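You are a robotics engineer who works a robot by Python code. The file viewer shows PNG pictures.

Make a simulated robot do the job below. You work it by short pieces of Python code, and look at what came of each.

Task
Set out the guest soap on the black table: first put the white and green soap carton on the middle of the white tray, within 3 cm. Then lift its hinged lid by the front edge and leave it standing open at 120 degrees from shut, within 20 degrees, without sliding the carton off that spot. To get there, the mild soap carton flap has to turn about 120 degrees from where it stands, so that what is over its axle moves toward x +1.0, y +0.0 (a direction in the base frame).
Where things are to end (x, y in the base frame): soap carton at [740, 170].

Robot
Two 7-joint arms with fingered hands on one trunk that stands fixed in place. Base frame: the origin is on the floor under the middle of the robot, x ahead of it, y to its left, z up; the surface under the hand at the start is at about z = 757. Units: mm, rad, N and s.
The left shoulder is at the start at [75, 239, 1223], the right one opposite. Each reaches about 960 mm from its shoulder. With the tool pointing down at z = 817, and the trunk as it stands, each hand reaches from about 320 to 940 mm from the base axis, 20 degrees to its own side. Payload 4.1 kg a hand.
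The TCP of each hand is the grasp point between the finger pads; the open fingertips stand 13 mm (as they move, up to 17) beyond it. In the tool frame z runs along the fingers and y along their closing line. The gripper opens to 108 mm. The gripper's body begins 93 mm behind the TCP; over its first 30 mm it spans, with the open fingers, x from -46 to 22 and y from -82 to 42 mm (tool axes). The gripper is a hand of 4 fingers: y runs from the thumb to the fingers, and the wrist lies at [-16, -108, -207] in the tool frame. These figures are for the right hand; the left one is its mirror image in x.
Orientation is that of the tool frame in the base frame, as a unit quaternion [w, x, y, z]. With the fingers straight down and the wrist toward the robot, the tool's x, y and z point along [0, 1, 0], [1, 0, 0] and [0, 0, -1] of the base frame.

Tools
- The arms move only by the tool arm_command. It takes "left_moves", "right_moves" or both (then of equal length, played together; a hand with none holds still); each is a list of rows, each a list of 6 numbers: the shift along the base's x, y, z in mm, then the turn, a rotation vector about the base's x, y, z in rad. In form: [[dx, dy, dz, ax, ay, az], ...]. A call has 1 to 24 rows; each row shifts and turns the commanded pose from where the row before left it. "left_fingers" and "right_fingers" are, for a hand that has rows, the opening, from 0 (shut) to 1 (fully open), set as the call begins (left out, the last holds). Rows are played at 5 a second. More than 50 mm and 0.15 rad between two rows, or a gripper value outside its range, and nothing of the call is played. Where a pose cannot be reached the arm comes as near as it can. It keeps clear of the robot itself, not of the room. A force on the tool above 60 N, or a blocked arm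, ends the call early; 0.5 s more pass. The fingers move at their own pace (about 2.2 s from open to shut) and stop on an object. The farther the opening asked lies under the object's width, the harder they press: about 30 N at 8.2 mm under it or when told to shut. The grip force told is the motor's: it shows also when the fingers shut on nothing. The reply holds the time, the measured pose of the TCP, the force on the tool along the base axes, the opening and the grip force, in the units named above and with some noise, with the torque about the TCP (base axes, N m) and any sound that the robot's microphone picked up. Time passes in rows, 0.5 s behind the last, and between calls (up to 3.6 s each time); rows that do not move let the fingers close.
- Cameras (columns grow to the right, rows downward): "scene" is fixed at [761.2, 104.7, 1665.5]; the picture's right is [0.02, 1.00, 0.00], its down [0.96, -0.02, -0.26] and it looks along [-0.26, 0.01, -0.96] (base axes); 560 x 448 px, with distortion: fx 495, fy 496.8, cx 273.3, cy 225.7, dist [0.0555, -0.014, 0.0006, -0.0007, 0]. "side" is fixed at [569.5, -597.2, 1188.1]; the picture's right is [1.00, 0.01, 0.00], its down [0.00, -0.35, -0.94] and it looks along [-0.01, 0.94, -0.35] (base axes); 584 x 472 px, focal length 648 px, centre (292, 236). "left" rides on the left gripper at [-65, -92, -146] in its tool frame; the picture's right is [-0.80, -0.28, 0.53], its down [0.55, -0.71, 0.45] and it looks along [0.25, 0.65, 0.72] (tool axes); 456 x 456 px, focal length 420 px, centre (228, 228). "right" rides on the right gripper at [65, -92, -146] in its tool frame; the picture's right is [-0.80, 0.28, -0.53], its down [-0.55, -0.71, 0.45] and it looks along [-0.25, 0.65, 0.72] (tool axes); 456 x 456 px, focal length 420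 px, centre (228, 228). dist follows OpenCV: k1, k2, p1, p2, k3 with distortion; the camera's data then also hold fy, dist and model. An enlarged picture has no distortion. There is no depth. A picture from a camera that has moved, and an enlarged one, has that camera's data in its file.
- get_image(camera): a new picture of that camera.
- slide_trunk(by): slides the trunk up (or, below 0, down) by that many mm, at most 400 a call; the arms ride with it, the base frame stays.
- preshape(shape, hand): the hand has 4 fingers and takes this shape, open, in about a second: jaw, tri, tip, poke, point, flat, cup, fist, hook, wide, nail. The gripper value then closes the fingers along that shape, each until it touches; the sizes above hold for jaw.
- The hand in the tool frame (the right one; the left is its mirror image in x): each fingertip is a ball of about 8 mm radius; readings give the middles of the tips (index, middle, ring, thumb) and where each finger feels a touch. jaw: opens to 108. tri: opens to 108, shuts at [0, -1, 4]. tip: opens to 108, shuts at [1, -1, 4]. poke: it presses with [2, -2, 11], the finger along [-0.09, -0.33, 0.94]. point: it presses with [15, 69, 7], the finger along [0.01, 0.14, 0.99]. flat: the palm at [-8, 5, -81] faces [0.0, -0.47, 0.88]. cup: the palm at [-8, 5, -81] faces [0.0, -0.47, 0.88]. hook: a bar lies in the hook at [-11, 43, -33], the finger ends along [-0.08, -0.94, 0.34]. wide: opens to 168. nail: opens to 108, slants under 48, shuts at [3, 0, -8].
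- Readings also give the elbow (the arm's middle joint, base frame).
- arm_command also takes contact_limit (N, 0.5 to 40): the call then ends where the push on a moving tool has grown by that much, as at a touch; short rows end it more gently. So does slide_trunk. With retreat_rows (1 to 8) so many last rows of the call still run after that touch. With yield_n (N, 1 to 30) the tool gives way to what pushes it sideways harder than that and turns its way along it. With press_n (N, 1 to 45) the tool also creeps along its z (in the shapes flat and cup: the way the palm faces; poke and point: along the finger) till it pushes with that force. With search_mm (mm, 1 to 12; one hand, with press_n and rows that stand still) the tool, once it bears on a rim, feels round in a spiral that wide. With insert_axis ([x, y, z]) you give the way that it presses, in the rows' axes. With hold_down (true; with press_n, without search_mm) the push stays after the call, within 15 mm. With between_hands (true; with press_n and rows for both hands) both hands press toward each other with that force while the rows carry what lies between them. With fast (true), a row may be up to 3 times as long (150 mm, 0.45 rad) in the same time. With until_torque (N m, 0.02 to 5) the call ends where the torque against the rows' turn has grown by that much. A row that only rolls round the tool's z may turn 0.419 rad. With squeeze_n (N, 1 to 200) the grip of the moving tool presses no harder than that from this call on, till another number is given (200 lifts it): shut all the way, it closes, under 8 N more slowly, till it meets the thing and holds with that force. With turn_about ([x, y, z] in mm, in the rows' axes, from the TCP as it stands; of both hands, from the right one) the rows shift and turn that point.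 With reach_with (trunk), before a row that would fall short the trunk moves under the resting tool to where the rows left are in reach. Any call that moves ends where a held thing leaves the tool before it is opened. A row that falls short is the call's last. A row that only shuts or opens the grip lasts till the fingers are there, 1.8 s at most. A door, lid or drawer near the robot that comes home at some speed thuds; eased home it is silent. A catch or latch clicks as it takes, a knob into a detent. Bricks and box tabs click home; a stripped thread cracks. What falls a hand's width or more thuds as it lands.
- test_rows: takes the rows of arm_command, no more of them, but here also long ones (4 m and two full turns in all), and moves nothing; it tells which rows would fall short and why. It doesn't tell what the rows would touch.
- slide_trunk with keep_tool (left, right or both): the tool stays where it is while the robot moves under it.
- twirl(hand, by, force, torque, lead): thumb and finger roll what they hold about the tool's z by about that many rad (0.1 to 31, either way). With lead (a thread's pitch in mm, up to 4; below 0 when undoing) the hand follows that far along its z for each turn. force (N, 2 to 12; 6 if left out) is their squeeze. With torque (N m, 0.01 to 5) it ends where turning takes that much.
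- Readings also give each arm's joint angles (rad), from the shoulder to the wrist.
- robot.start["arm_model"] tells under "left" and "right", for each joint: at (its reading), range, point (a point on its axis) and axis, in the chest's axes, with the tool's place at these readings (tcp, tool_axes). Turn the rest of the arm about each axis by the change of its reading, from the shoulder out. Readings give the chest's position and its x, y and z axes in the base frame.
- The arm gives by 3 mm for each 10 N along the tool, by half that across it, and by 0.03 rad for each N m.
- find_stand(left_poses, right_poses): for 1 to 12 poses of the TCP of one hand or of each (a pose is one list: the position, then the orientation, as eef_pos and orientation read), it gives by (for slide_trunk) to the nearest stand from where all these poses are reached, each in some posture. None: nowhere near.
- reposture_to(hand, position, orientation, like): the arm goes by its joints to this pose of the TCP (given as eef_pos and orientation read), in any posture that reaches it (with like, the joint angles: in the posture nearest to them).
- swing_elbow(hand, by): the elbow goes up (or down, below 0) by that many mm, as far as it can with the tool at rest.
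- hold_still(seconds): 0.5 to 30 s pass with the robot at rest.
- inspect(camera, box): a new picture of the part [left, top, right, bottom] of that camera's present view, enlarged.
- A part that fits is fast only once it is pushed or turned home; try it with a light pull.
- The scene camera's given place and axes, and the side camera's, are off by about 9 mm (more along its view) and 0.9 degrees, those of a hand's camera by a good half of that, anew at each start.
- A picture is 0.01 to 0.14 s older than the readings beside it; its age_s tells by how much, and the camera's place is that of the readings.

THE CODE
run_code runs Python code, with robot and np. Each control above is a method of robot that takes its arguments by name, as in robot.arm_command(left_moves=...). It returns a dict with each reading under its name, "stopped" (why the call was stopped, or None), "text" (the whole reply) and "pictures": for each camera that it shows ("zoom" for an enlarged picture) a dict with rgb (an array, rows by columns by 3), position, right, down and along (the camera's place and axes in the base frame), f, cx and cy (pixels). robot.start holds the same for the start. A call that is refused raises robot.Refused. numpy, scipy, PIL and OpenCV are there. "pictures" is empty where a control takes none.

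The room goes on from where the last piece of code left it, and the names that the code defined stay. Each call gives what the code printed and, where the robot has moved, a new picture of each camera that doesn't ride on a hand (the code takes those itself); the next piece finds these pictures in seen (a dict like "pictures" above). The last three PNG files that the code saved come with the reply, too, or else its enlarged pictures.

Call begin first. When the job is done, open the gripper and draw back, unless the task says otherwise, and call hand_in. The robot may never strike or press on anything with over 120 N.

Request:
begin()

```text
The code runs in /workdir/runs/start0.
time: 0.0
left_eef_pos: [550.5, 419.4, 989.0]
left_orientation: [0.0, 0.707, 0.707, -0.001]
left_force: [0.2, -0.1, 0.0]
left_wrist_torque: [0.0, -0.02, 0.01]
left_width: 107.7
left_gripper_force: 0.1
left_shape: jaw
left_fingertips: [[-8.7, 60.7, 4.4], [9.7, 61.4, 3.5], [27.8, 61.4, 0.5], [6.7, -60.6, 2.3]]
left_joint angles: [0.225, 0.911, 0.024, 2.253, 0.785, -1.628, 0.564]
left_elbow: [173.6, 536.6, 1002.2]
right_eef_pos: [649.6, -177.2, 1017.1]
right_orientation: [0.0, 0.707, 0.707, -0.001]
right_force: [-0.8, 0.1, -0.5]
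right_wrist_torque: [0.02, -0.02, -0.01]
right_width: 107.6
right_gripper_force: 0.1
right_shape: jaw
right_fingertips: [[8.8, 61.2, 4.0], [-10.2, 61.1, 3.9], [-28.9, 62.3, 0.4], [-7.7, -61.2, 2.0]]
right_joint angles: [1.016, 0.946, -0.955, 2.117, 0.77, -1.524, 1.269]
right_elbow: [369.2, -482.9, 1148.4]
trunk travel left (down, up): [-729.0, 211.0]
chest position: [5.2, 1.2, 1223.3]
chest axes: [[1.0, -0.0002, -0.0036], [0.0002, 1.0, -0.0006], [0.0036, 0.0006, 1.0]]
at 0 s; pictures: scene, side
```

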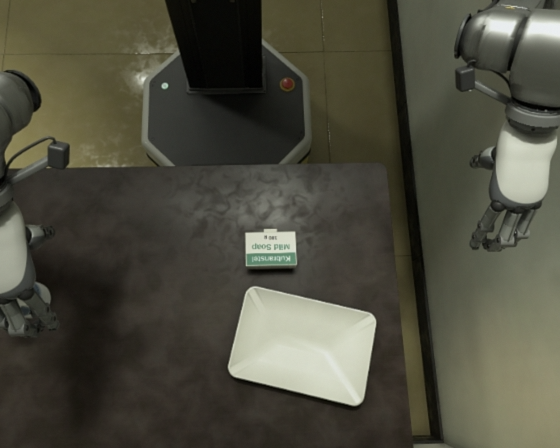

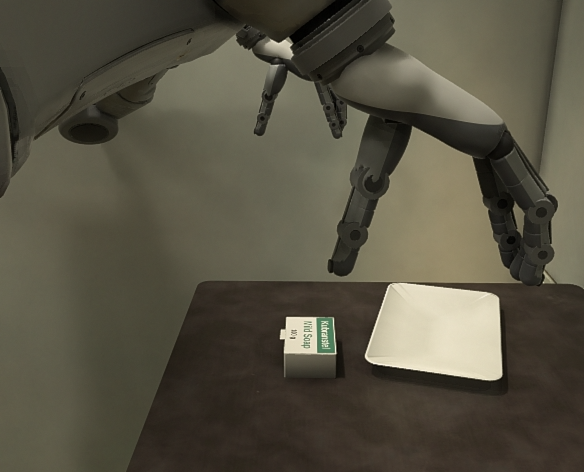

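```python
from PIL import Image
import json
def save(p,name): Image.fromarray(p['rgb']).save(name)
r=robot.inspect(camera='scene',box=[225,210,315,282]); zs=r['pictures']['zoom']; save(zs,'a.png')
print({k:v for k,v in zs.items() if k!='rgb'}, zs['rgb'].shape)
r=robot.inspect(camera='side',box=[260,300,360,390]); zd=r['pictures']['zoom']; save(zd,'b.png')
print({k:v for k,v in zd.items() if k!='rgb'}, zd['rgb'].shape)
r=robot.inspect(camera='scene',box=[210,260,400,420]); zt=r['pictures']['zoom']; save(zt,'c.png')
print({k:v for k,v in zt.items() if k!='rgb'}, zt['rgb'].shape)
print(robot.start.keys())
print(robot.start['arm_model'])
```

```text
{'position': array([ 761.2,  104.7, 1665.5]), 'right': array([0.0212, 0.9998, 0.    ]), 'down': array([ 0.9645, -0.0205, -0.2631]), 'along': array([-0.2631,  0.0056, -0.9648]), 'f': 3075.9, 'cx': 300.4, 'cy': 96.9, 'age_s': 0.03} (445, 560, 3)
{'position': array([ 569.5, -597.2, 1188.1]), 'right': array([0.9999, 0.0131, 0.    ]), 'down': array([ 0.0046, -0.3528, -0.9357]), 'along': array([-0.0122,  0.9356, -0.3528]), 'f': 3400.5, 'cx': 197.6, 'cy': -335.6, 'age_s': 0.021} (472, 584, 3)
{'position': array([ 761.2,  104.7, 1665.5]), 'right': array([0.0212, 0.9998, 0.    ]), 'down': array([ 0.9645, -0.0205, -0.2631]), 'along': array([-0.2631,  0.0056, -0.9648]), 'f': 1396.8, 'cx': 191.0, 'cy': -96.1, 'age_s': 0.03} (445, 560, 3)
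dict_keys(['stopped', 'text', 'time', 'left_eef_pos', 'left_orientation', 'left_force', 'left_wrist_torque', 'left_width', 'left_gripper_force', 'left_shape', 'left_fingertips', 'left_joint angles', 'left_elbow', 'right_eef_pos', 'right_orientation', 'right_force', 'right_wrist_torque', 'right_width', 'right_gripper_force', 'right_shape', 'right_fingertips', 'right_joint angles', 'right_elbow', 'trunk travel left (down, up)', 'chest position', 'chest axes', 'pictures', 'arm_model'])
{'left': {'at': [0.22532, 0.91036, 0.02443, 2.25409, 0.78522, -1.62804, 0.56444], 'range': [[-1.15192, 2.96706], [-0.40143, 2.56563], [-2.56563, 2.56563], [0.03491, 2.51327], [-2.86234, 2.86234], [-2.00713, 2.00713], [-3.00197, 3.00197]], 'point': [[65.6, 164.9, 0.6], [70.4, 238.3, 1.2], [91.7, 328.4, -66.8], [171.9, 536.9, -218.2], [262.9, 498.6, -169.1], [433.4, 433.6, -22.9], [466.7, 433.7, -66.6]], 'axis': [[0.0011, -0.9551, -0.2961], [0.974, -0.0661, 0.2169], [-0.1852, -0.784, 0.5925], [0.1546, -0.6186, -0.7703], [-0.6357, 0.5346, -0.5569], [-0.4253, -0.8446, -0.3253], [-0.6068, -0.0006, 0.7948]], 'slides': [False, False, False, False, False, False, False], 'tcp': [542.9, 417.6, -229.2], 'tool_axes': [[0.0, 1.0, 0.0007], [1.0, 0.0, 0.0063], [0.0063, 0.0007, -1.0]]}, 'right': {'at': [1.01508, 0.94597, -0.9547, 2.11778, 0.76934, -1.52402, 1.26938], 'range': [[-1.15192, 2.96706], [-0.40143, 2.56563], [-2.56563, 2.56563], [0.03491, 2.51327], [-2.86234, 2.86234], [-2.00713, 2.00713], [-3.00197, 3.00197]], 'point': [[65.6, -166.4, 0.4], [84.0, -237.0, 10.3], [162.0, -317.3, -15.3], [366.8, -483.0, -73.9], [424.8, -389.7, -64.3], [533.5, -194.9, 5.6], [566.8, -194.9, -38.1]], 'axis': [[-0.0011, -0.9555, 0.2949], [-0.5246, -0.2505, -0.8137], [0.6792, -0.6994, -0.2225], [0.1314, -0.1824, 0.9744],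 [0.2635, 0.954, 0.143], [0.7592, -0.2966, 0.5793], [0.6067, 0.0005, -0.7949]], 'slides': [False, False, False, False, False, False, False], 'tcp': [643.0, -178.6, -200.7], 'tool_axes': [[-0.0005, 1.0, 0.0003], [1.0, 0.0005, 0.0062], [0.0062, 0.0003, -1.0]]}}
at 0 s; pictures: a.png, b.png, c.png
```

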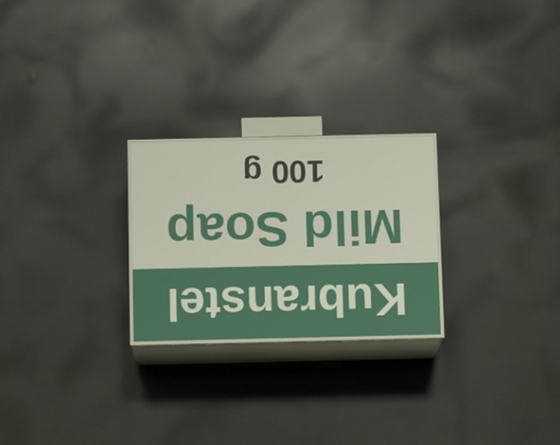

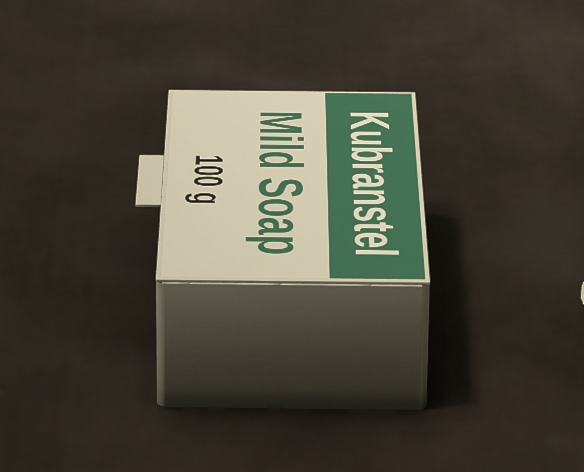

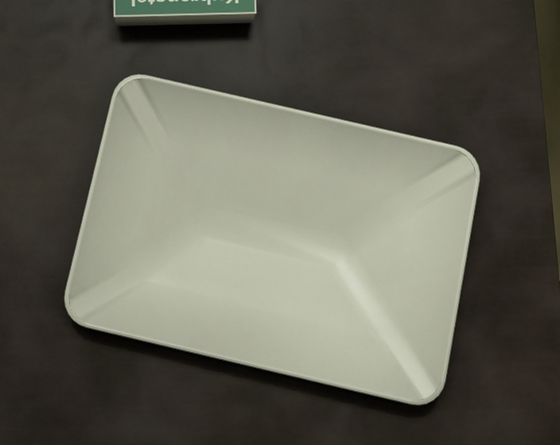

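```python
def ray(p,u,v):
    d=np.array(p['along'])+np.array(p['right'])*(u-p['cx'])/p['f']+np.array(p['down'])*(v-p['cy'])/p['f']
    return np.array(p['position'],float), d/np.linalg.norm(d)
def tri(*obs):
    A=np.zeros((3,3));b=np.zeros(3)
    rs=[ray(*o) for o in obs]
    for o,d in rs:
        M=np.eye(3)-np.outer(d,d);A+=M;b+=M@o
    x=np.linalg.solve(A,b)
    return x.round(1),[round(float(np.linalg.norm(np.cross(x-o,d))),1) for o,d in rs]
def onz(p,u,v,z):
    o,d=ray(p,u,v);return (o+d*(z-o[2])/d[2]).round(1)
def proj(p,X):
    d=np.array(X,float)-p['position'];return np.array([p['cx']+p['f']*d@p['right']/(d@p['along']),p['cy']+p['f']*d@p['down']/(d@p['along'])]).round(1)
for a,b in [((128,140),(156,281)),((436,133),(168,90)),((444,337),(415,92)),((131,345),(430,282)),((241,118),(136,205)),((322,116),(139,155))]:
    print(tri((zs,*a),(zd,*b)), onz(zs,*a,795), onz(zd,*b,795))
print(onz(zd,157,406,757),onz(zd,426,408,757))
r=robot.inspect(camera='side',box=[350,265,520,400]); zd2=r['pictures']['zoom']; save(zd2,'b.png')
for uv in [(120,70),(485,153),(438,411),(60,320)]: print(onz(zt,*uv,777))
```

```text
(array([544.3,  58.4, 797.5]), [7.7, 7.7]) [535.8  59.1 795. ] [551.7  58.5 795. ]
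(array([544.7, 148. , 797.8]), [8.2, 8.2]) [535.6 149.2 795. ] [552.5 148.4 795. ]
(array([605. , 147.9, 797.4]), [8.4, 8.4]) [596.2 149.5 795. ] [613.2 148.2 795. ]
(array([604.8,  58.5, 797.4]), [7.7, 7.7]) [596.6  59.6 795. ] [612.3  58.9 795. ]
(array([538.7,  91.4, 797.8]), [7.9, 7.9]) [529.8  92.2 795. ] [546.3  91.9 795. ]
(array([538.7, 115. , 797.8]), [8.0, 8.0]) [529.7 116.  795. ] [546.3 115.6 795. ]
[551.6  67.4 757. ] [612.8  67.4 757. ]
[627.9  62.2 777. ]
[685.1 291.2 777. ]
[837.3 251.3 777. ]
[780.1  24.4 777. ]
at 0 s; pictures: b.png
```

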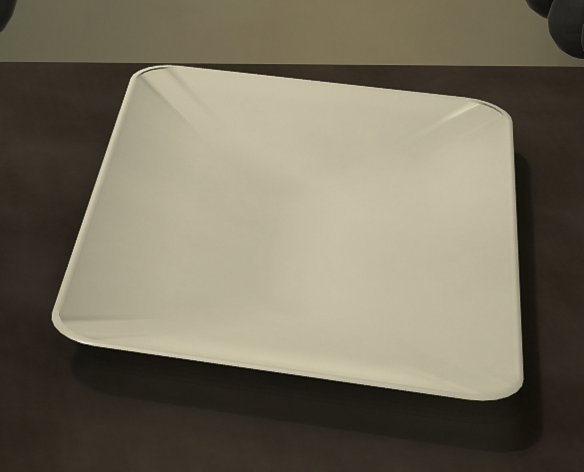

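```python
from scipy.spatial.transform import Rotation as Rot
state={k:v for k,v in robot.start.items()}
def upd(r):
    global state
    state.update({k:v for k,v in r.items() if k!='pictures'}); return r
def q2R(q): return Rot.from_quat([q[1],q[2],q[3],q[0]])
def R2q(R): q=R.as_quat(); return [q[3],q[0],q[1],q[2]]
R0=Rot.from_matrix(np.array([[0,1,0],[1,0,0],[0,0,-1]],float).T)
cmd={'left':[np.array(state['left_eef_pos'],float),R0],'right':[np.array(state['right_eef_pos'],float),R0]}
def rows_to(h,p,R=None,step=30,astep=0.1,frm=None):
    p0,Ra=frm if frm else cmd[h]
    if R is None: R=Ra
    d=np.array(p,float)-p0; rv=(R*Ra.inv()).as_rotvec()
    n=int(max(1,np.ceil(np.linalg.norm(d)/step),np.ceil(np.linalg.norm(rv)/astep)))
    return [list(map(float,np.r_[d/n,rv/n]))]*n,R
def brief(r,h):
    print(h,'t',r.get('time'),'pos',r[h+'_eef_pos'],'q',r[h+'_orientation'],'F',r[h+'_force'],'w',r[h+'_width'],'gf',r[h+'_gripper_force'],'stopped',r['stopped'])
def go(h,p,R=None,step=30,astep=0.1,fingers=None,quiet=False,**kw):
    rows,R=rows_to(h,p,R,step,astep)
    for i in range(0,len(rows),24):
        a={h+'_moves':rows[i:i+24]}
        if fingers is not None: a[h+'_fingers']=fingers
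        r=upd(robot.arm_command(**a,**kw))
        if r['stopped']: break
    if r['stopped']: cmd[h]=[np.array(r[h+'_eef_pos'],float),q2R(r[h+'_orientation'])]
    else: cmd[h]=[np.array(p,float),R]
    if not quiet: brief(r,h)
    return r
def pic(cam,name=None,box=None):
    r=robot.inspect(camera=cam,box=box) if box else robot.get_image(camera=cam)
    p=r['pictures']['zoom' if box else cam]
    if name: save(p,name)
    return p
rows,_=rows_to('left',[490,110,920])
print(robot.test_rows(left_moves=rows)['text'])
r=go('left',[490,110,920]); print(r['text'])
L1=pic('left','a.png')
print({k:v for k,v in L1.items() if k!='rgb'})
```

```text
every row is in reach
left fingertips at the last pose, as now bent (base frame): [[549.0, 100.0, 916.0], [549.0, 119.0, 916.0], [550.0, 137.0, 920.0], [427.0, 116.0, 918.0]]
left t 3.3 pos [487.7, 108.9, 920.4] q [0.0, 0.707, 0.707, -0.001] F [-1.4, -0.2, 0.4] w 107.7 gf 0.1 stopped None
time: 3.3
left_eef_pos: [487.7, 108.9, 920.4]
left_orientation: [0.0, 0.707, 0.707, -0.001]
left_force: [-1.4, -0.2, 0.4]
left_wrist_torque: [0.02, -0.01, 0.02]
left_width: 107.7
left_gripper_force: 0.1
left_shape: jaw
left_fingertips: [[-8.7, 60.7, 4.4], [9.7, 61.4, 3.5], [27.8, 61.4, 0.5], [6.7, -60.6, 2.3]]
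left_joint angles: [0.456, 0.431, -0.806, 2.407, 0.108, -1.988, 1.044]
left_elbow: [264.7, 365.3, 913.3]
right_eef_pos: [649.3, -178.8, 1017.1]
right_orientation: [-0.001, 0.707, 0.707, -0.001]
right_force: [-0.4, -0.4, 0.5]
right_wrist_torque: [-0.03, 0.01, -0.01]
right_width: 107.6
right_gripper_force: 0.1
right_shape: jaw
right_fingertips: [[8.8, 61.2, 4.0], [-10.2, 61.1, 3.9], [-28.9, 62.3, 0.4], [-7.7, -61.2, 2.0]]
right_joint angles: [1.016, 0.946, -0.955, 2.117, 0.771, -1.525, 1.269]
right_elbow: [369.2, -482.9, 1148.4]
left joints allow a turn about the tool's z of: [4.887, 0.0]
trunk travel left (down, up): [-729.0, 211.0]
chest position: [4.9, 1.0, 1222.3]
chest axes: [[1.0, 0.0, -0.0038], [0.0, 1.0, 0.0005], [0.0038, -0.0005, 1.0]]
{'position': array([ 396.5,   42.9, 1066.9]), 'right': array([-0.2833, -0.7974, -0.5328]), 'down': array([-0.7056,  0.5497, -0.4473]), 'along': array([ 0.6496,  0.2493, -0.7183]), 'f': 420.0, 'cx': 228.0, 'cy': 228.0, 'age_s': 0.047}
at 3 s; pictures: scene, side, a.png
```

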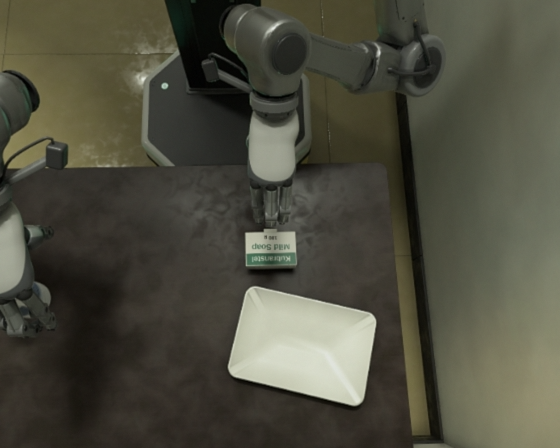

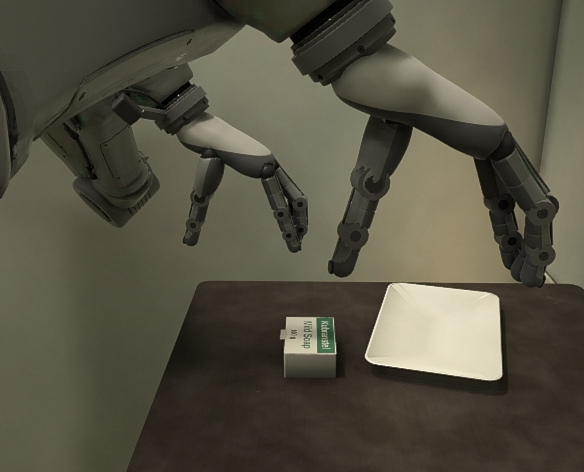

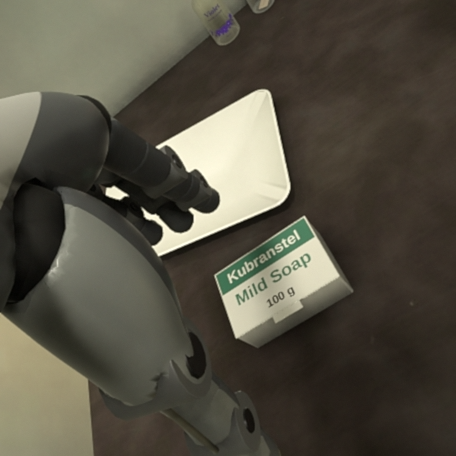

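```python
L1z=pic('left','a.png',[205,205,365,365])
S1=pic('side','b.png',[170,150,330,280])
C1=pic('scene','c.png',[225,160,325,240])
def tips(h):
    R=q2R(state[h+'_orientation']);return (np.array(state[h+'_eef_pos'])+R.apply(np.array(state[h+'_fingertips']))).round(1)
T1=tips('left');print(T1)
for t in T1: print(proj(S1,t),proj(C1,t),proj(L1,t))
for X in [(544.3,58.4,797.5),(544.7,148,797.8),(605,148,797.4),(604.8,58.5,797.4)]: print(proj(L1z,X))
```

```text
[[548.4 100.2 915.9]
 [549.1 118.6 916.8]
 [549.1 136.7 919.8]
 [427.1 115.6 918.2]]
[406.9 339.1] [238.4 337.5] [212.3 212.6]
[410.6 316. ] [303.8 337.7] [184.1 230. ]
[412.  288.2] [368.6 333.5] [155.  245.8]
[ 34.4 313.5] [283.5 -65. ] [264.5 474.2]
[429.9 166.4]
[132.2 344.4]
[ 67.9 170.6]
[325.    1.3]
at 3 s; pictures: a.png, b.png, c.png
```

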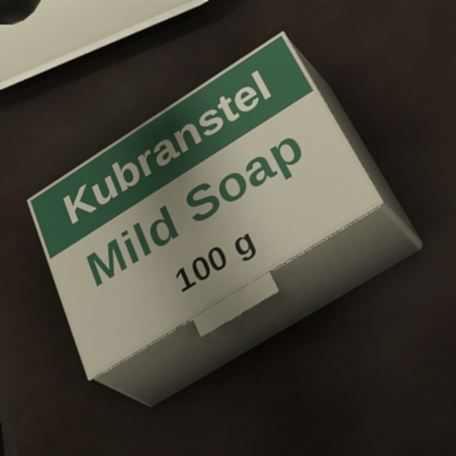

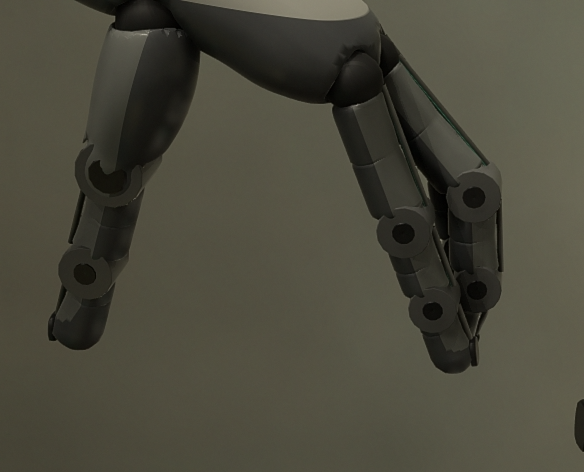

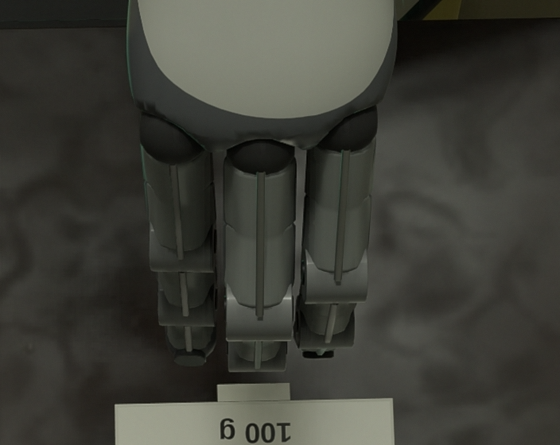

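```python
L1f=pic('left',None,[150,160,240,250]); P1=(np.array(state['left_eef_pos']),q2R(state['left_orientation']))
r=go('left',[560,190,880]); P2=(np.array(state['left_eef_pos']),q2R(state['left_orientation']))
L2=pic('left','a.png')
print(proj(L2,[568,118,795]))
r=go('left',[680,230,900]); P3=(np.array(state['left_eef_pos']),q2R(state['left_orientation']))
L3=pic('left','b.png')
save(L1f,'c.png')
```

```text
left t 4.7 pos [558.1, 188.7, 881.1] q [-0.001, 0.707, 0.707, -0.001] F [0.1, 0.2, -0.7] w 107.7 gf 0.1 stopped None
[405.5 280.2]
left t 6.2 pos [678.2, 229.2, 900.3] q [-0.002, 0.707, 0.707, -0.002] F [0.0, 0.7, -0.5] w 107.7 gf 0.0 stopped None
at 6 s; pictures: scene, side, a.png, b.png, c.png
```

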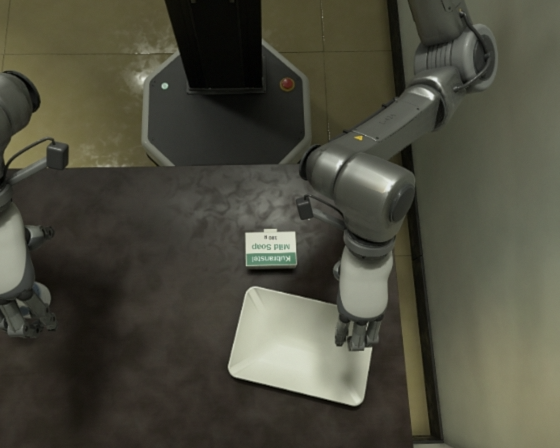

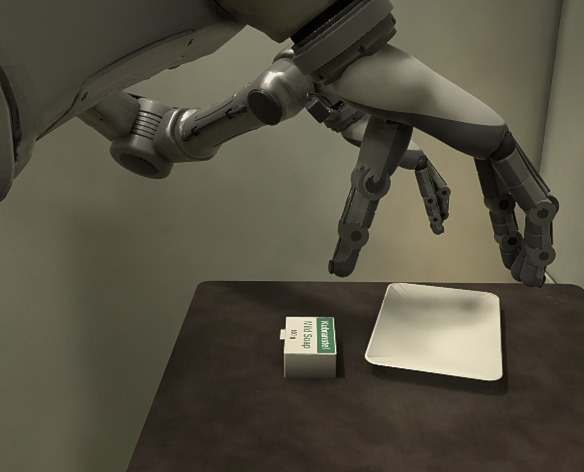

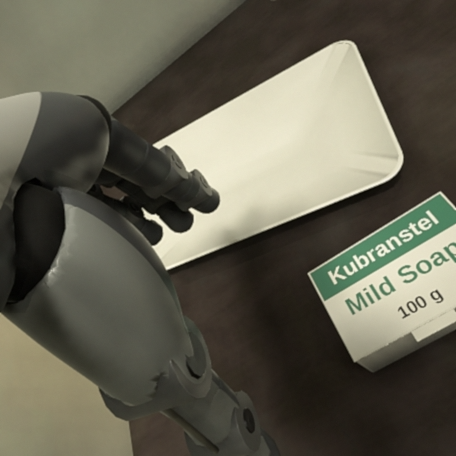

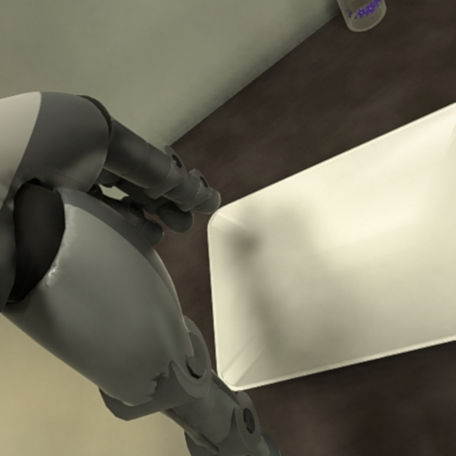

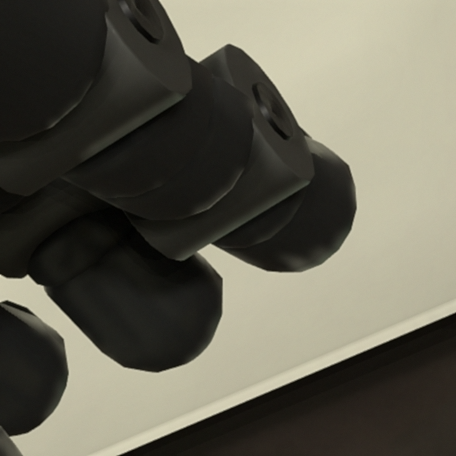

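```python
from scipy.optimize import least_squares
def corr(p,e):
    # e: 3 shift (camera axes, mm), 3 rot (camera axes)
    M=np.array([p['right'],p['down'],p['along']]).T
    U,_,Vt=np.linalg.svd(M);M=U@Vt
    M2=M@Rot.from_rotvec(e[3:6]).as_matrix()
    q=dict(p);q['position']=np.array(p['position'])+M@e[:3];q['right'],q['down'],q['along']=M2.T
    return q
def pr(p,X):
    d=np.array(X,float)-p['position'];return np.array([p['cx']+p['f']*d@p['right']/(d@p['along']),p['cy']+p['f']*d@p['down']/(d@p['along'])]),d@p['along']
def boxpt(b,l):
    c,s=np.cos(b[3]),np.sin(b[3]);x,y=l[0]*b[4]/2,l[1]*b[5]/2
    return np.array([b[0]+c*x-s*y,b[1]+s*x+c*y,b[2]+(l[2]-1)*b[6]])
obsB=[('scene',zs,(-1,-1,1),(128,140)),('scene',zs,(-1,1,1),(436,133)),('scene',zs,(1,1,1),(444,337)),('scene',zs,(1,-1,1),(131,345)),
('side',zd,(-1,-1,1),(156,281)),('side',zd,(-1,1,1),(168,90)),('side',zd,(1,1,1),(415,92)),('side',zd,(1,-1,1),(430,282)),('side',zd,(-1,-1,0),(156,407)),('side',zd,(1,-1,0),(427,409)),
('left',L1z,(-1,-1,1),(382,204)),('left',L1z,(-1,1,1),(88,379)),('left',L1z,(1,1,1),(27,200)),('left',L1z,(1,-1,1),(282,31)),('left',L1z,(-1,-1,0),(424,246)),('left',L1z,(-1,1,0),(150,407)),
('left',L2,(-1,1,1),(354,362)),('left',L2,(1,1,1),(307,273)),('left',L2,(1,-1,1),(442,191.5))]
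obsP=[('side',S1,T1[0],(450,349)),('side',S1,T1[3],(78,324)),('scene',C1,T1[0],(190,338)),('scene',C1,T1[1],(257,342)),('scene',C1,T1[2],(320,335)),
('left',L1f,T1[0],(293,207)),('left',L1f,T1[1],(158,308)),('left',L1f,T1[2],(5,372))]
idx={'scene':0,'side':6,'left':12}
def res(x):
    o=[];b=x[18:]
    for c,p,l,uv in obsB:
        u,d=pr(corr(p,x[idx[c]:idx[c]+6]),boxpt(b,l));o+=list((u-uv)*d/p['f']/0.6)
    for c,p,X,uv in obsP:
        u,d=pr(corr(p,x[idx[c]:idx[c]+6]),X);o+=list((u-uv)*d/p['f']/1.2)
    for c,i in idx.items():
        k=0.55 if c=='left' else 1
        o+=list(x[i:i+3]/(np.array([6,6,9])*k))+list(x[i+3:i+6]/(0.011*k))
    o.append((b[2]-b[6]-757)/4)
    return np.array(o)
s=least_squares(res,np.r_[np.zeros(18),568,118,793,0,60,90,36],x_scale='jac')
print(s.x.round(3),s.cost); print(res(s.x).round(1))
E={c:s.x[i:i+6] for c,i in idx.items()}; B=s.x[18:]
for a,b in [((241,118),(136,205)),((322,116),(139,155))]: print(tri((corr(zs,E['scene']),*a),(corr(zd,E['side']),*b)))
for a,b in [((124,77),(58,335)),((473,157),(140,69)),((432,400),(505,104)),((71,316),(515,395))]: print(tri((corr(zt,E['scene']),*a),(corr(zd2,E['side']),*b)))
```

```text
[ 3.42200e+00 -4.07700e+00 -7.23000e+00 -5.00000e-03  1.30000e-02
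 -1.00000e-03 -4.38200e+00  5.77000e-01  8.50200e+00  6.00000e-03
 -1.40000e-02 -1.00000e-03  2.06800e+00  3.35200e+00 -9.06000e-01
 -1.20000e-02  3.00000e-03 -2.00000e-03  5.67030e+02  1.19394e+02
  7.92816e+02  3.00000e-03  6.11980e+01  9.10780e+01  3.30820e+01] 12.135390971963142
[-0.   0.2  0.1  0.2  0.2  0.2 -0.2  0.1 -0.3 -0.6 -0.  -0.1 -0.1 -0.2
 -0.  -0.1  0.2  0.1  0.   0.3  0.4 -0.5  0.1  0.2  0.2 -0.   0.8  0.3
  0.3  0.4 -1.1  0.6  0.4 -0.6  1.   0.1 -1.3 -0.1  0.7  0.9 -0.4  0.5
  0.2 -0.1 -0.3 -1.  -0.1 -0.3 -0.2  0.2 -0.9 -0.9 -0.3  0.5  0.6 -0.7
 -0.8 -0.5  1.2 -0.1 -0.7  0.1  0.9  0.6 -1.3 -0.1  0.6  1.  -0.2 -1.9
  0.5 -0.4  0.7]
(array([530.6, 107.2, 792.8]), [0.2, 0.2])
(array([530.4, 131.2, 792.8]), [0.1, 0.1])
(array([634.5,  79.5, 779.6]), [0.2, 0.2])
(array([689.2, 300.1, 779.5]), [1.2, 1.2])
(array([835.3, 263.3, 781.7]), [0.5, 0.5])
(array([780.9,  45.3, 779.6]), [0.0, 0.0])
at 6 s; pictures: none, as the robot has not moved
```

```python
print(state['left_elbow'])
cmd['left'][0]=cmd['left'][0]+np.array([-1.9,-1.0,0.5])
r=go('left',[567,91,860],fingers=0.82)
r=go('left',[567,91,815],step=15)
print(tips('left'),state['left_elbow'],state['left_fingertips'])
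pic('left','a.png'); pic('side','b.png',[240,260,380,390]); pic('scene','c.png',[215,190,325,290]);
```

```text
[307.5, 421.5, 973.4]
left t 8.1 pos [567.9, 90.8, 860.5] q [0.0, 0.707, 0.707, 0.0] F [0.4, 0.3, -0.5] w 88.0 gf 0.1 stopped None
left t 9.0 pos [566.1, 90.7, 814.6] q [-0.002, 0.708, 0.706, -0.002] F [-0.8, -0.5, 0.2] w 88.0 gf 0.0 stopped None
[[617.5  81.2 809.1]
 [618.2 100.7 810.1]
 [618.4 117.9 814.5]
 [513.6  96.5 812.2]] [257.3, 354.2, 904.5] [[-9.4, 51.5, 5.2], [10.1, 52.1, 4.2], [27.3, 52.2, -0.2], [5.7, -52.5, 2.7]]
at 9 s; pictures: scene, side, a.png, b.png, c.png
```

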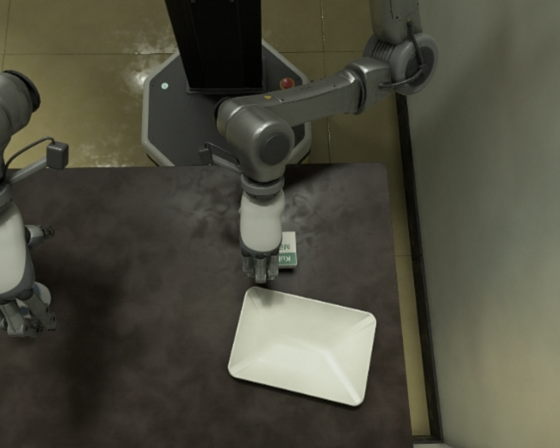

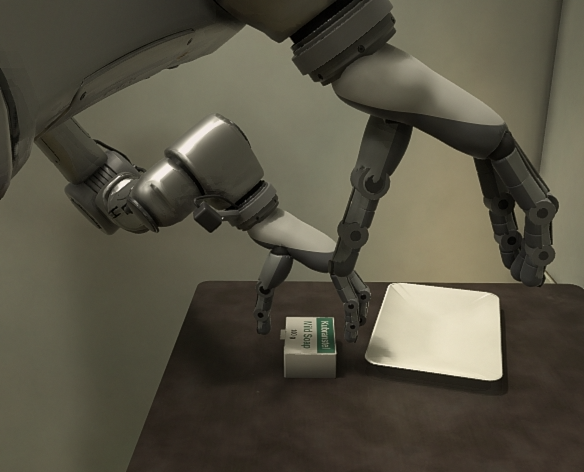

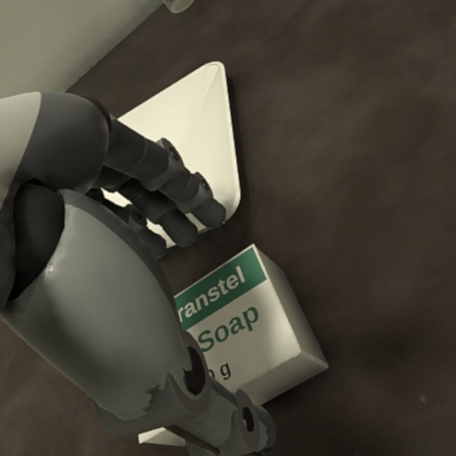

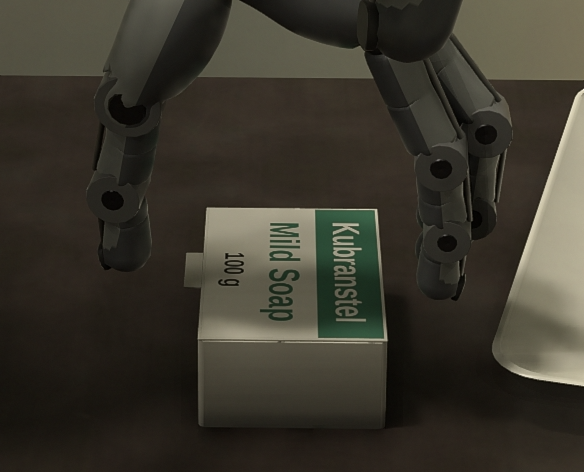

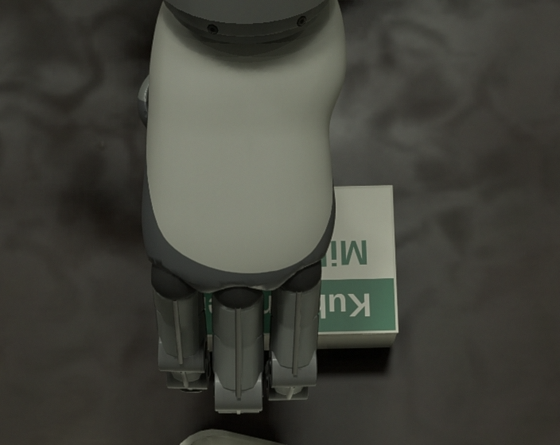

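```python
r=go('left',[567,90.5,812],fingers=0.72)
r=go('left',[567,90.5,781],step=8,contact_limit=4)
print(tips('left'))
if not r['stopped']:
    r=upd(robot.arm_command(left_moves=[[0]*6]*8,left_fingers=0.0,squeeze_n=9)); print(r['text'])
    print(tips('left'))
pic('left','a.png'); pic('side','b.png',[240,280,380,400]);
```

```text
left t 9.7 pos [566.5, 91.2, 811.9] q [-0.001, 0.707, 0.707, -0.001] F [0.9, -0.5, 0.5] w 74.9 gf 0.0 stopped None
left t 11.3 pos [567.9, 90.8, 779.3] q [-0.001, 0.707, 0.707, -0.001] F [0.2, -0.7, 0.2] w 76.8 gf 0.0 stopped None
[[613.4  81.4 774.9]
 [613.9 100.4 775.1]
 [615.1 117.1 779.3]
 [521.9  95.2 777.1]]
time: 14.0
left_eef_pos: [566.8, 91.1, 780.3]
left_orientation: [-0.001, 0.707, 0.707, -0.001]
left_force: [-1.1, 0.2, -0.2]
left_mean force: [0.0, -0.08, 0.09]
left_wrist_torque: [0.02, -0.03, 0.02]
left_width: 56.4
left_gripper_force: 9.3
left_shape: jaw
left_fingertips: [[-9.3, 36.0, 5.3], [10.0, 35.8, 3.7], [28.1, 37.4, 0.1], [4.1, -36.9, 2.4]]
left_touch: [[-9.1, 30.0, 5.3], [9.5, 30.1, 4.3], [27.5, 31.0, -0.6], [4.3, -31.1, 3.6]]
left_joint angles: [0.398, 0.407, -0.871, 1.937, 0.014, -1.499, 1.04]
left_elbow: [244.8, 355.9, 898.2]
right_eef_pos: [649.5, -177.9, 1017.9]
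right_orientation: [-0.001, 0.707, 0.707, -0.001]
right_force: [1.2, 0.4, 0.1]
right_mean force: [-0.07, 0.06, -0.04]
right_wrist_torque: [0.02, 0.0, -0.01]
right_width: 107.6
right_gripper_force: 0.0
right_shape: jaw
right_fingertips: [[8.8, 61.2, 4.0], [-10.2, 61.1, 3.9], [-28.9, 62.3, 0.4], [-7.7, -61.2, 2.0]]
right_joint angles: [1.016, 0.946, -0.955, 2.117, 0.77, -1.525, 1.269]
right_elbow: [369.9, -483.5, 1147.5]
left joints allow a turn about the tool's z of: [4.538, -1.047]
trunk travel left (down, up): [-729.0, 211.0]
chest position: [4.4, -1.5, 1222.7]
chest axes: [[1.0, 0.0, -0.0038], [0.0, 1.0, 0.0005], [0.0038, -0.0005, 1.0]]
[[602.8  81.8 774.9]
 [602.6 101.1 776.5]
 [604.2 119.2 780.1]
 [529.9  95.2 778. ]]
at 14 s; pictures: scene, side, a.png, b.png
```

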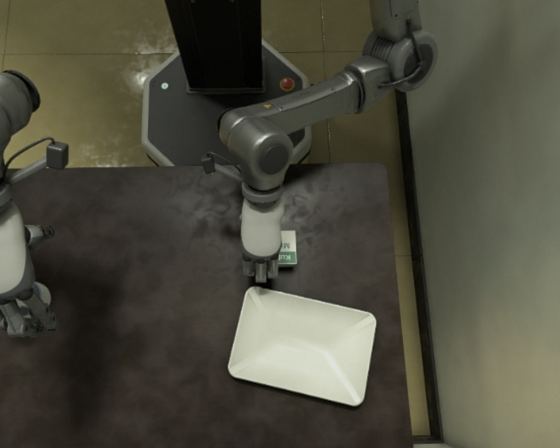

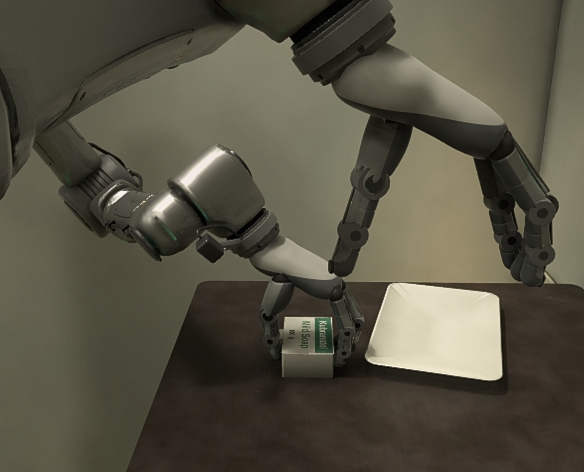

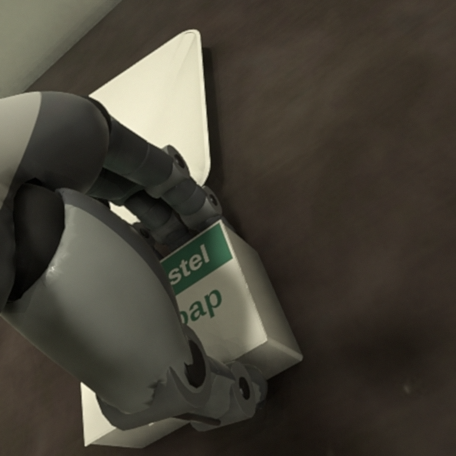

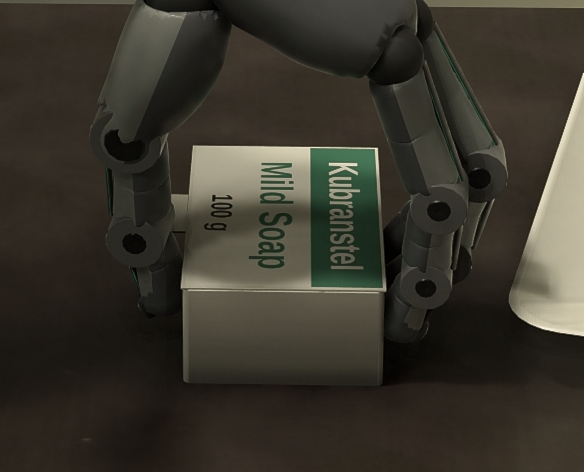

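```python
r=go('left',[567,90.5,795],step=5)
r=go('left',[567,90.5,840],step=12)
r=upd(robot.hold_still(seconds=1.5)); print(r['left_mean force'] if 'left_mean force' in r else r['text'], r['left_wrist_torque'], r.get('left_touch'))
pic('left','a.png'); Sg=pic('side','b.png',[250,240,370,350]);
```

```text
left t 15.1 pos [567.7, 91.2, 794.8] q [-0.001, 0.707, 0.707, -0.002] F [-0.4, -0.6, -1.3] w 56.4 gf 8.7 stopped None
left t 16.4 pos [567.2, 90.5, 839.1] q [-0.001, 0.707, 0.707, -0.002] F [-0.3, -0.3, -1.8] w 56.4 gf 8.4 stopped None
[-0.03, -0.11, -0.93] [-0.04, -0.01, 0.0] [[-7.8, 30.7, 4.1], [9.7, 29.7, 4.1], [28.4, 32.1, 0.7], [4.4, -30.4, 2.7]]
at 18 s; pictures: scene, side, a.png, b.png
```

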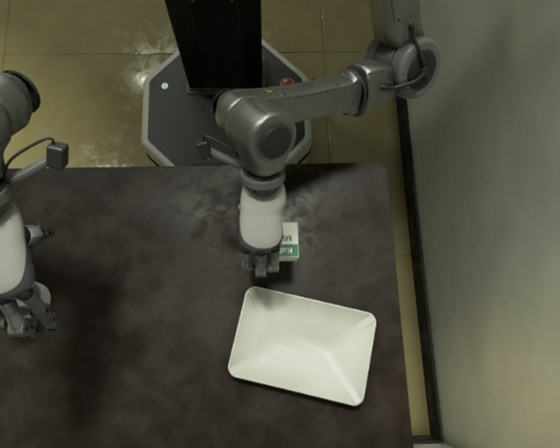

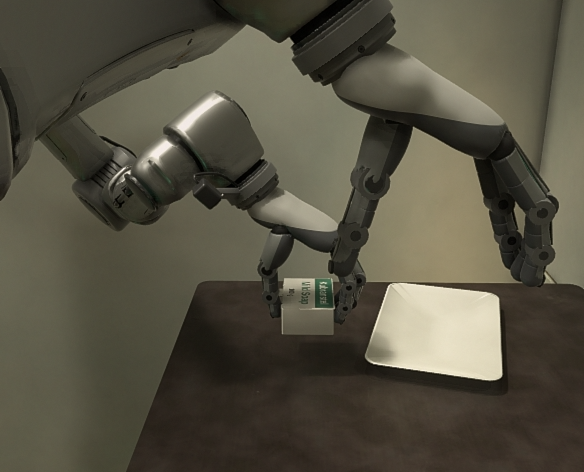

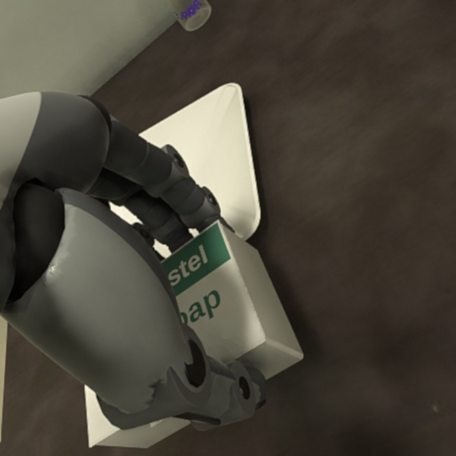

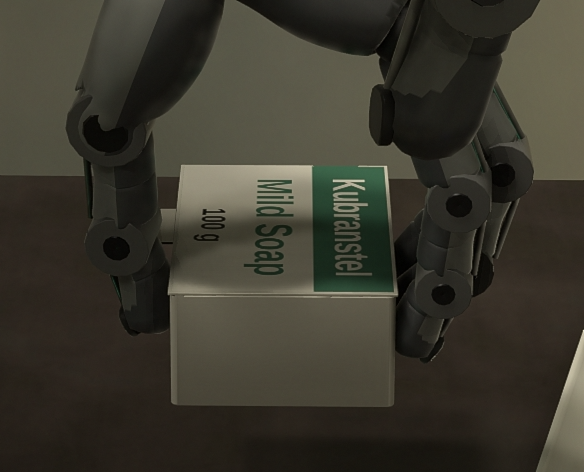

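```python
yaw=np.radians(-13)
Rz=Rot.from_rotvec([0,0,yaw]); Rp=Rz*R0
off=Rz.apply([-0.3,28.6,0])
tgt=np.array([738.5,171,0])-off
print(tgt)
r=go('left',[tgt[0],tgt[1],840],Rp,step=20)
r=go('left',[tgt[0],tgt[1],797],Rp,step=10)
print(state['left_elbow'])
pic('left','a.png'); pic('side','b.png',[350,250,520,400]); pic('scene','c.png',[210,260,400,420]);
```

```text
[732.35871087 143.06553083   0.        ]
left t 20.2 pos [732.3, 142.3, 838.4] q [-0.002, 0.783, 0.622, -0.001] F [0.0, -1.0, -0.8] w 56.3 gf 9.2 stopped None
left t 21.7 pos [733.8, 143.1, 795.0] q [0.0, 0.783, 0.622, 0.0] F [1.0, 0.1, 0.0] w 56.5 gf 8.9 stopped None
[337.7, 360.4, 967.9]
at 22 s; pictures: scene, side, a.png, b.png, c.png
```

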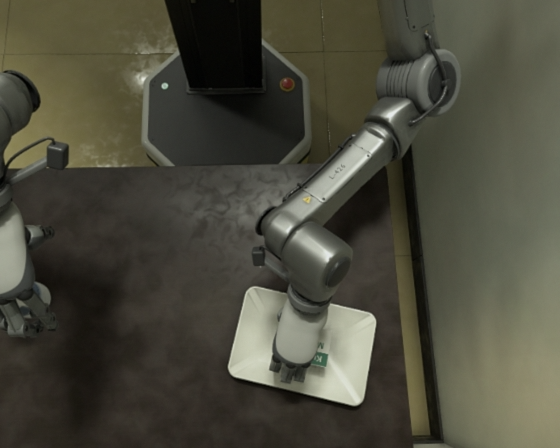

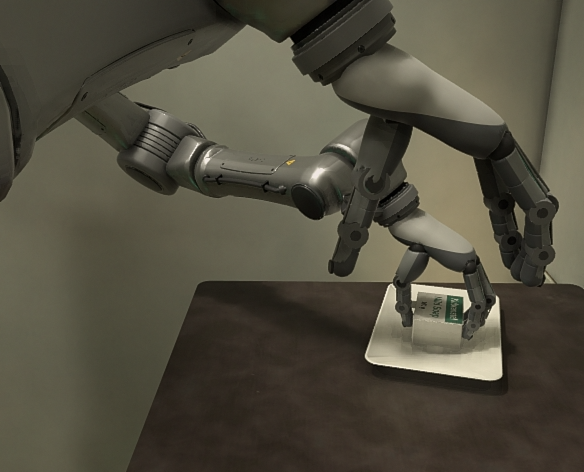

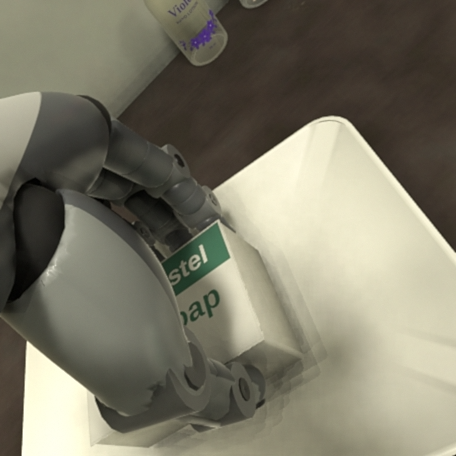

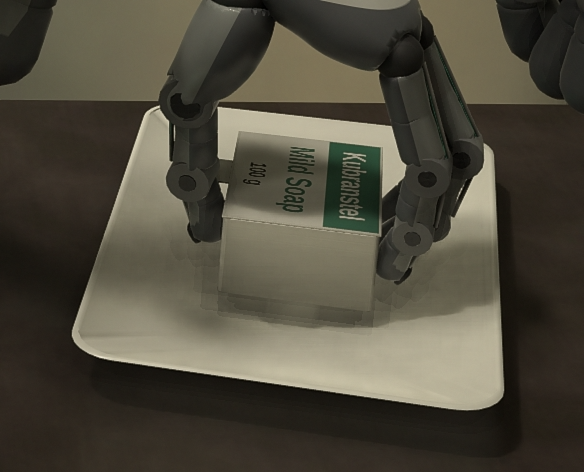

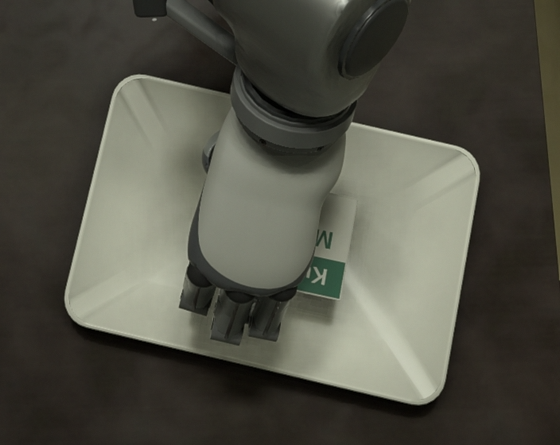

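```python
r=go('left',[tgt[0]-1.5,tgt[1],797],Rp)
r=go('left',[tgt[0]-1.5,tgt[1],779],Rp,step=1.5,contact_limit=2.5)
print(r['text'][:600])
r=upd(robot.hold_still(seconds=1.0)); print(r['left_eef_pos'],r['left_mean force'], r['left_wrist_torque'], r.get('left_touch'))
pic('left','a.png'); pic('side','b.png',[380,270,500,370]);
```

```text
left t 22.4 pos [731.7, 143.9, 795.8] q [0.0, 0.782, 0.623, 0.0] F [0.1, 0.2, -1.0] w 56.5 gf 8.6 stopped None
left t 24.7 pos [732.1, 142.1, 786.2] q [0.0, 0.782, 0.623, 0.001] F [0.5, -0.9, 0.9] w 56.2 gf 9.1 stopped stopped in row 9 (left hand): the force on the tool changed by as much as was asked; the commanded pose now lies on the row's line, as far along as the tool got
time: 24.7
left_eef_pos: [732.1, 142.1, 786.2]
left_orientation: [0.0, 0.782, 0.623, 0.001]
left_force: [0.5, -0.9, 0.9]
left_wrist_torque: [0.07, -0.03, 0.04]
left_width: 56.2
left_gripper_force: 9.1
left_shape: jaw
left_fingertips: [[-8.1, 35.5, 5.3], [10.3, 36.1, 4.2], [27.2, 35.6, -0.1], [4.1, -36.9, 2.7]]
left_touch: [[-8.4, 30.5, 3.7], [9.7, 29.9, 4.6], [27.8, 30.8, -0.3], [4.0, -31.1, 3.5]]
left_joint angles: [0.665, 0.463, -0.754, 1.48, 0.41, -1.119, 0.646]
left_elbow: [337.2, 361.2, 966.2]
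right_eef_pos: [649.6, -177.8, 1017.8]
right_orientation: [-0.001, 0.707, 0.707, -0.001]
right_f
[731.9, 142.3, 786.2] [0.23, -0.16, 0.56] [0.06, -0.05, -0.01] [[-8.4, 29.6, 4.0], [9.7, 29.0, 5.1], [28.3, 30.8, 0.1], [3.7, -31.4, 2.7]]
at 26 s; pictures: scene, side, a.png, b.png
```

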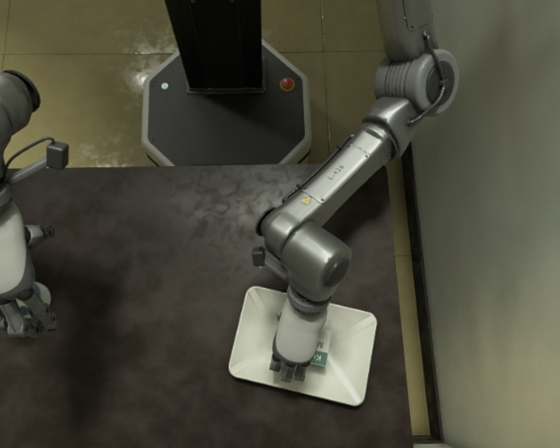

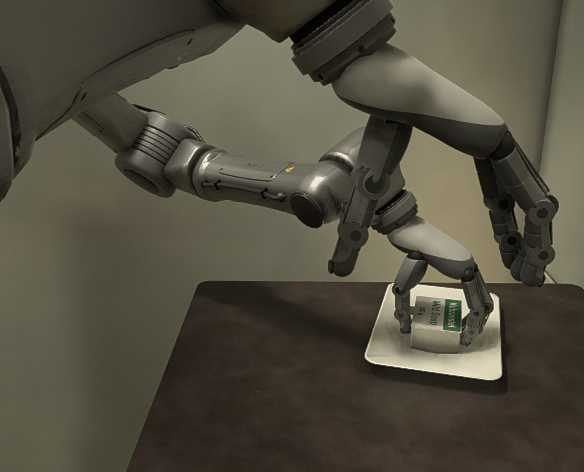

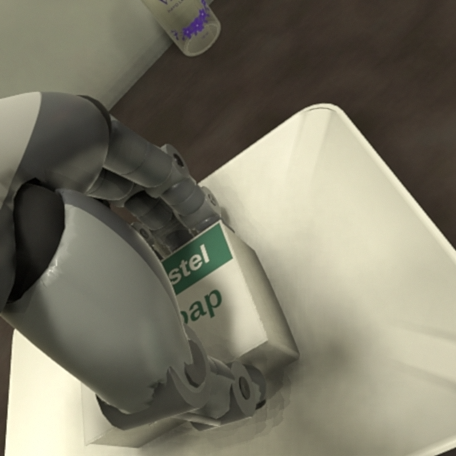

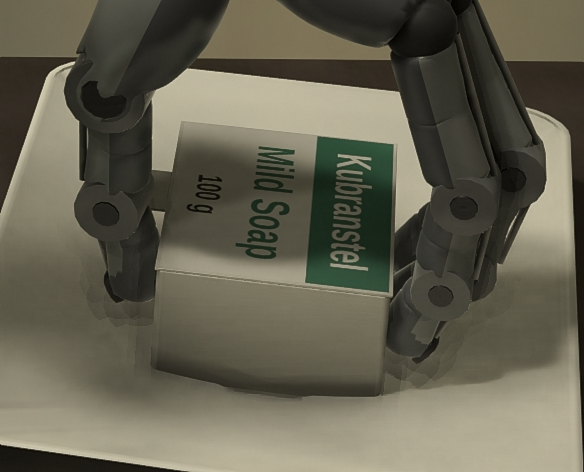

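```python
cmd['left'][1]=Rp
p=cmd['left'][0].copy()
r=go('left',p+[0,0,-0.7],Rp)
r=upd(robot.hold_still(seconds=1.0)); print(r['left_eef_pos'],r['left_mean force'], r['left_wrist_torque'])
r=upd(robot.arm_command(left_moves=[[0]*6]*5,left_fingers=0.72)); brief(r,'left'); print(r.get('left_touch'))
pic('side','a.png',[380,270,500,370]);
r=go('left',p+[0,0,30],Rp,step=6)
r=go('left',p+[0,0,90],Rp,step=20)
r=go('left',[620,190,900],Rp,step=25)
Sb=pic('side','b.png',[385,275,485,365]); Cb=pic('scene','c.png',[255,300,355,380]);
```

```text
left t 26.4 pos [731.9, 142.4, 786.4] q [0.0, 0.782, 0.623, 0.001] F [-0.9, -0.9, 0.0] w 56.1 gf 9.4 stopped None
[732.0, 142.4, 786.1] [0.3, -0.26, 0.57] [0.04, 0.02, 0.0]
left t 29.6 pos [732.7, 143.6, 784.6] q [0.0, 0.782, 0.623, 0.001] F [0.2, 0.2, 0.4] w 78.8 gf 0.0 stopped None
None
left t 31.2 pos [730.7, 144.3, 816.6] q [0.0, 0.782, 0.623, 0.001] F [0.0, 0.3, -0.4] w 78.8 gf 0.1 stopped None
left t 32.4 pos [731.1, 142.2, 875.9] q [0.0, 0.782, 0.623, 0.001] F [0.7, 1.5, 0.1] w 78.8 gf 0.1 stopped None
left t 33.9 pos [619.9, 192.1, 899.3] q [0.001, 0.782, 0.623, 0.001] F [0.8, 0.2, 0.2] w 78.8 gf 0.1 stopped None
at 34 s; pictures: scene, side, a.png, b.png, c.png
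```

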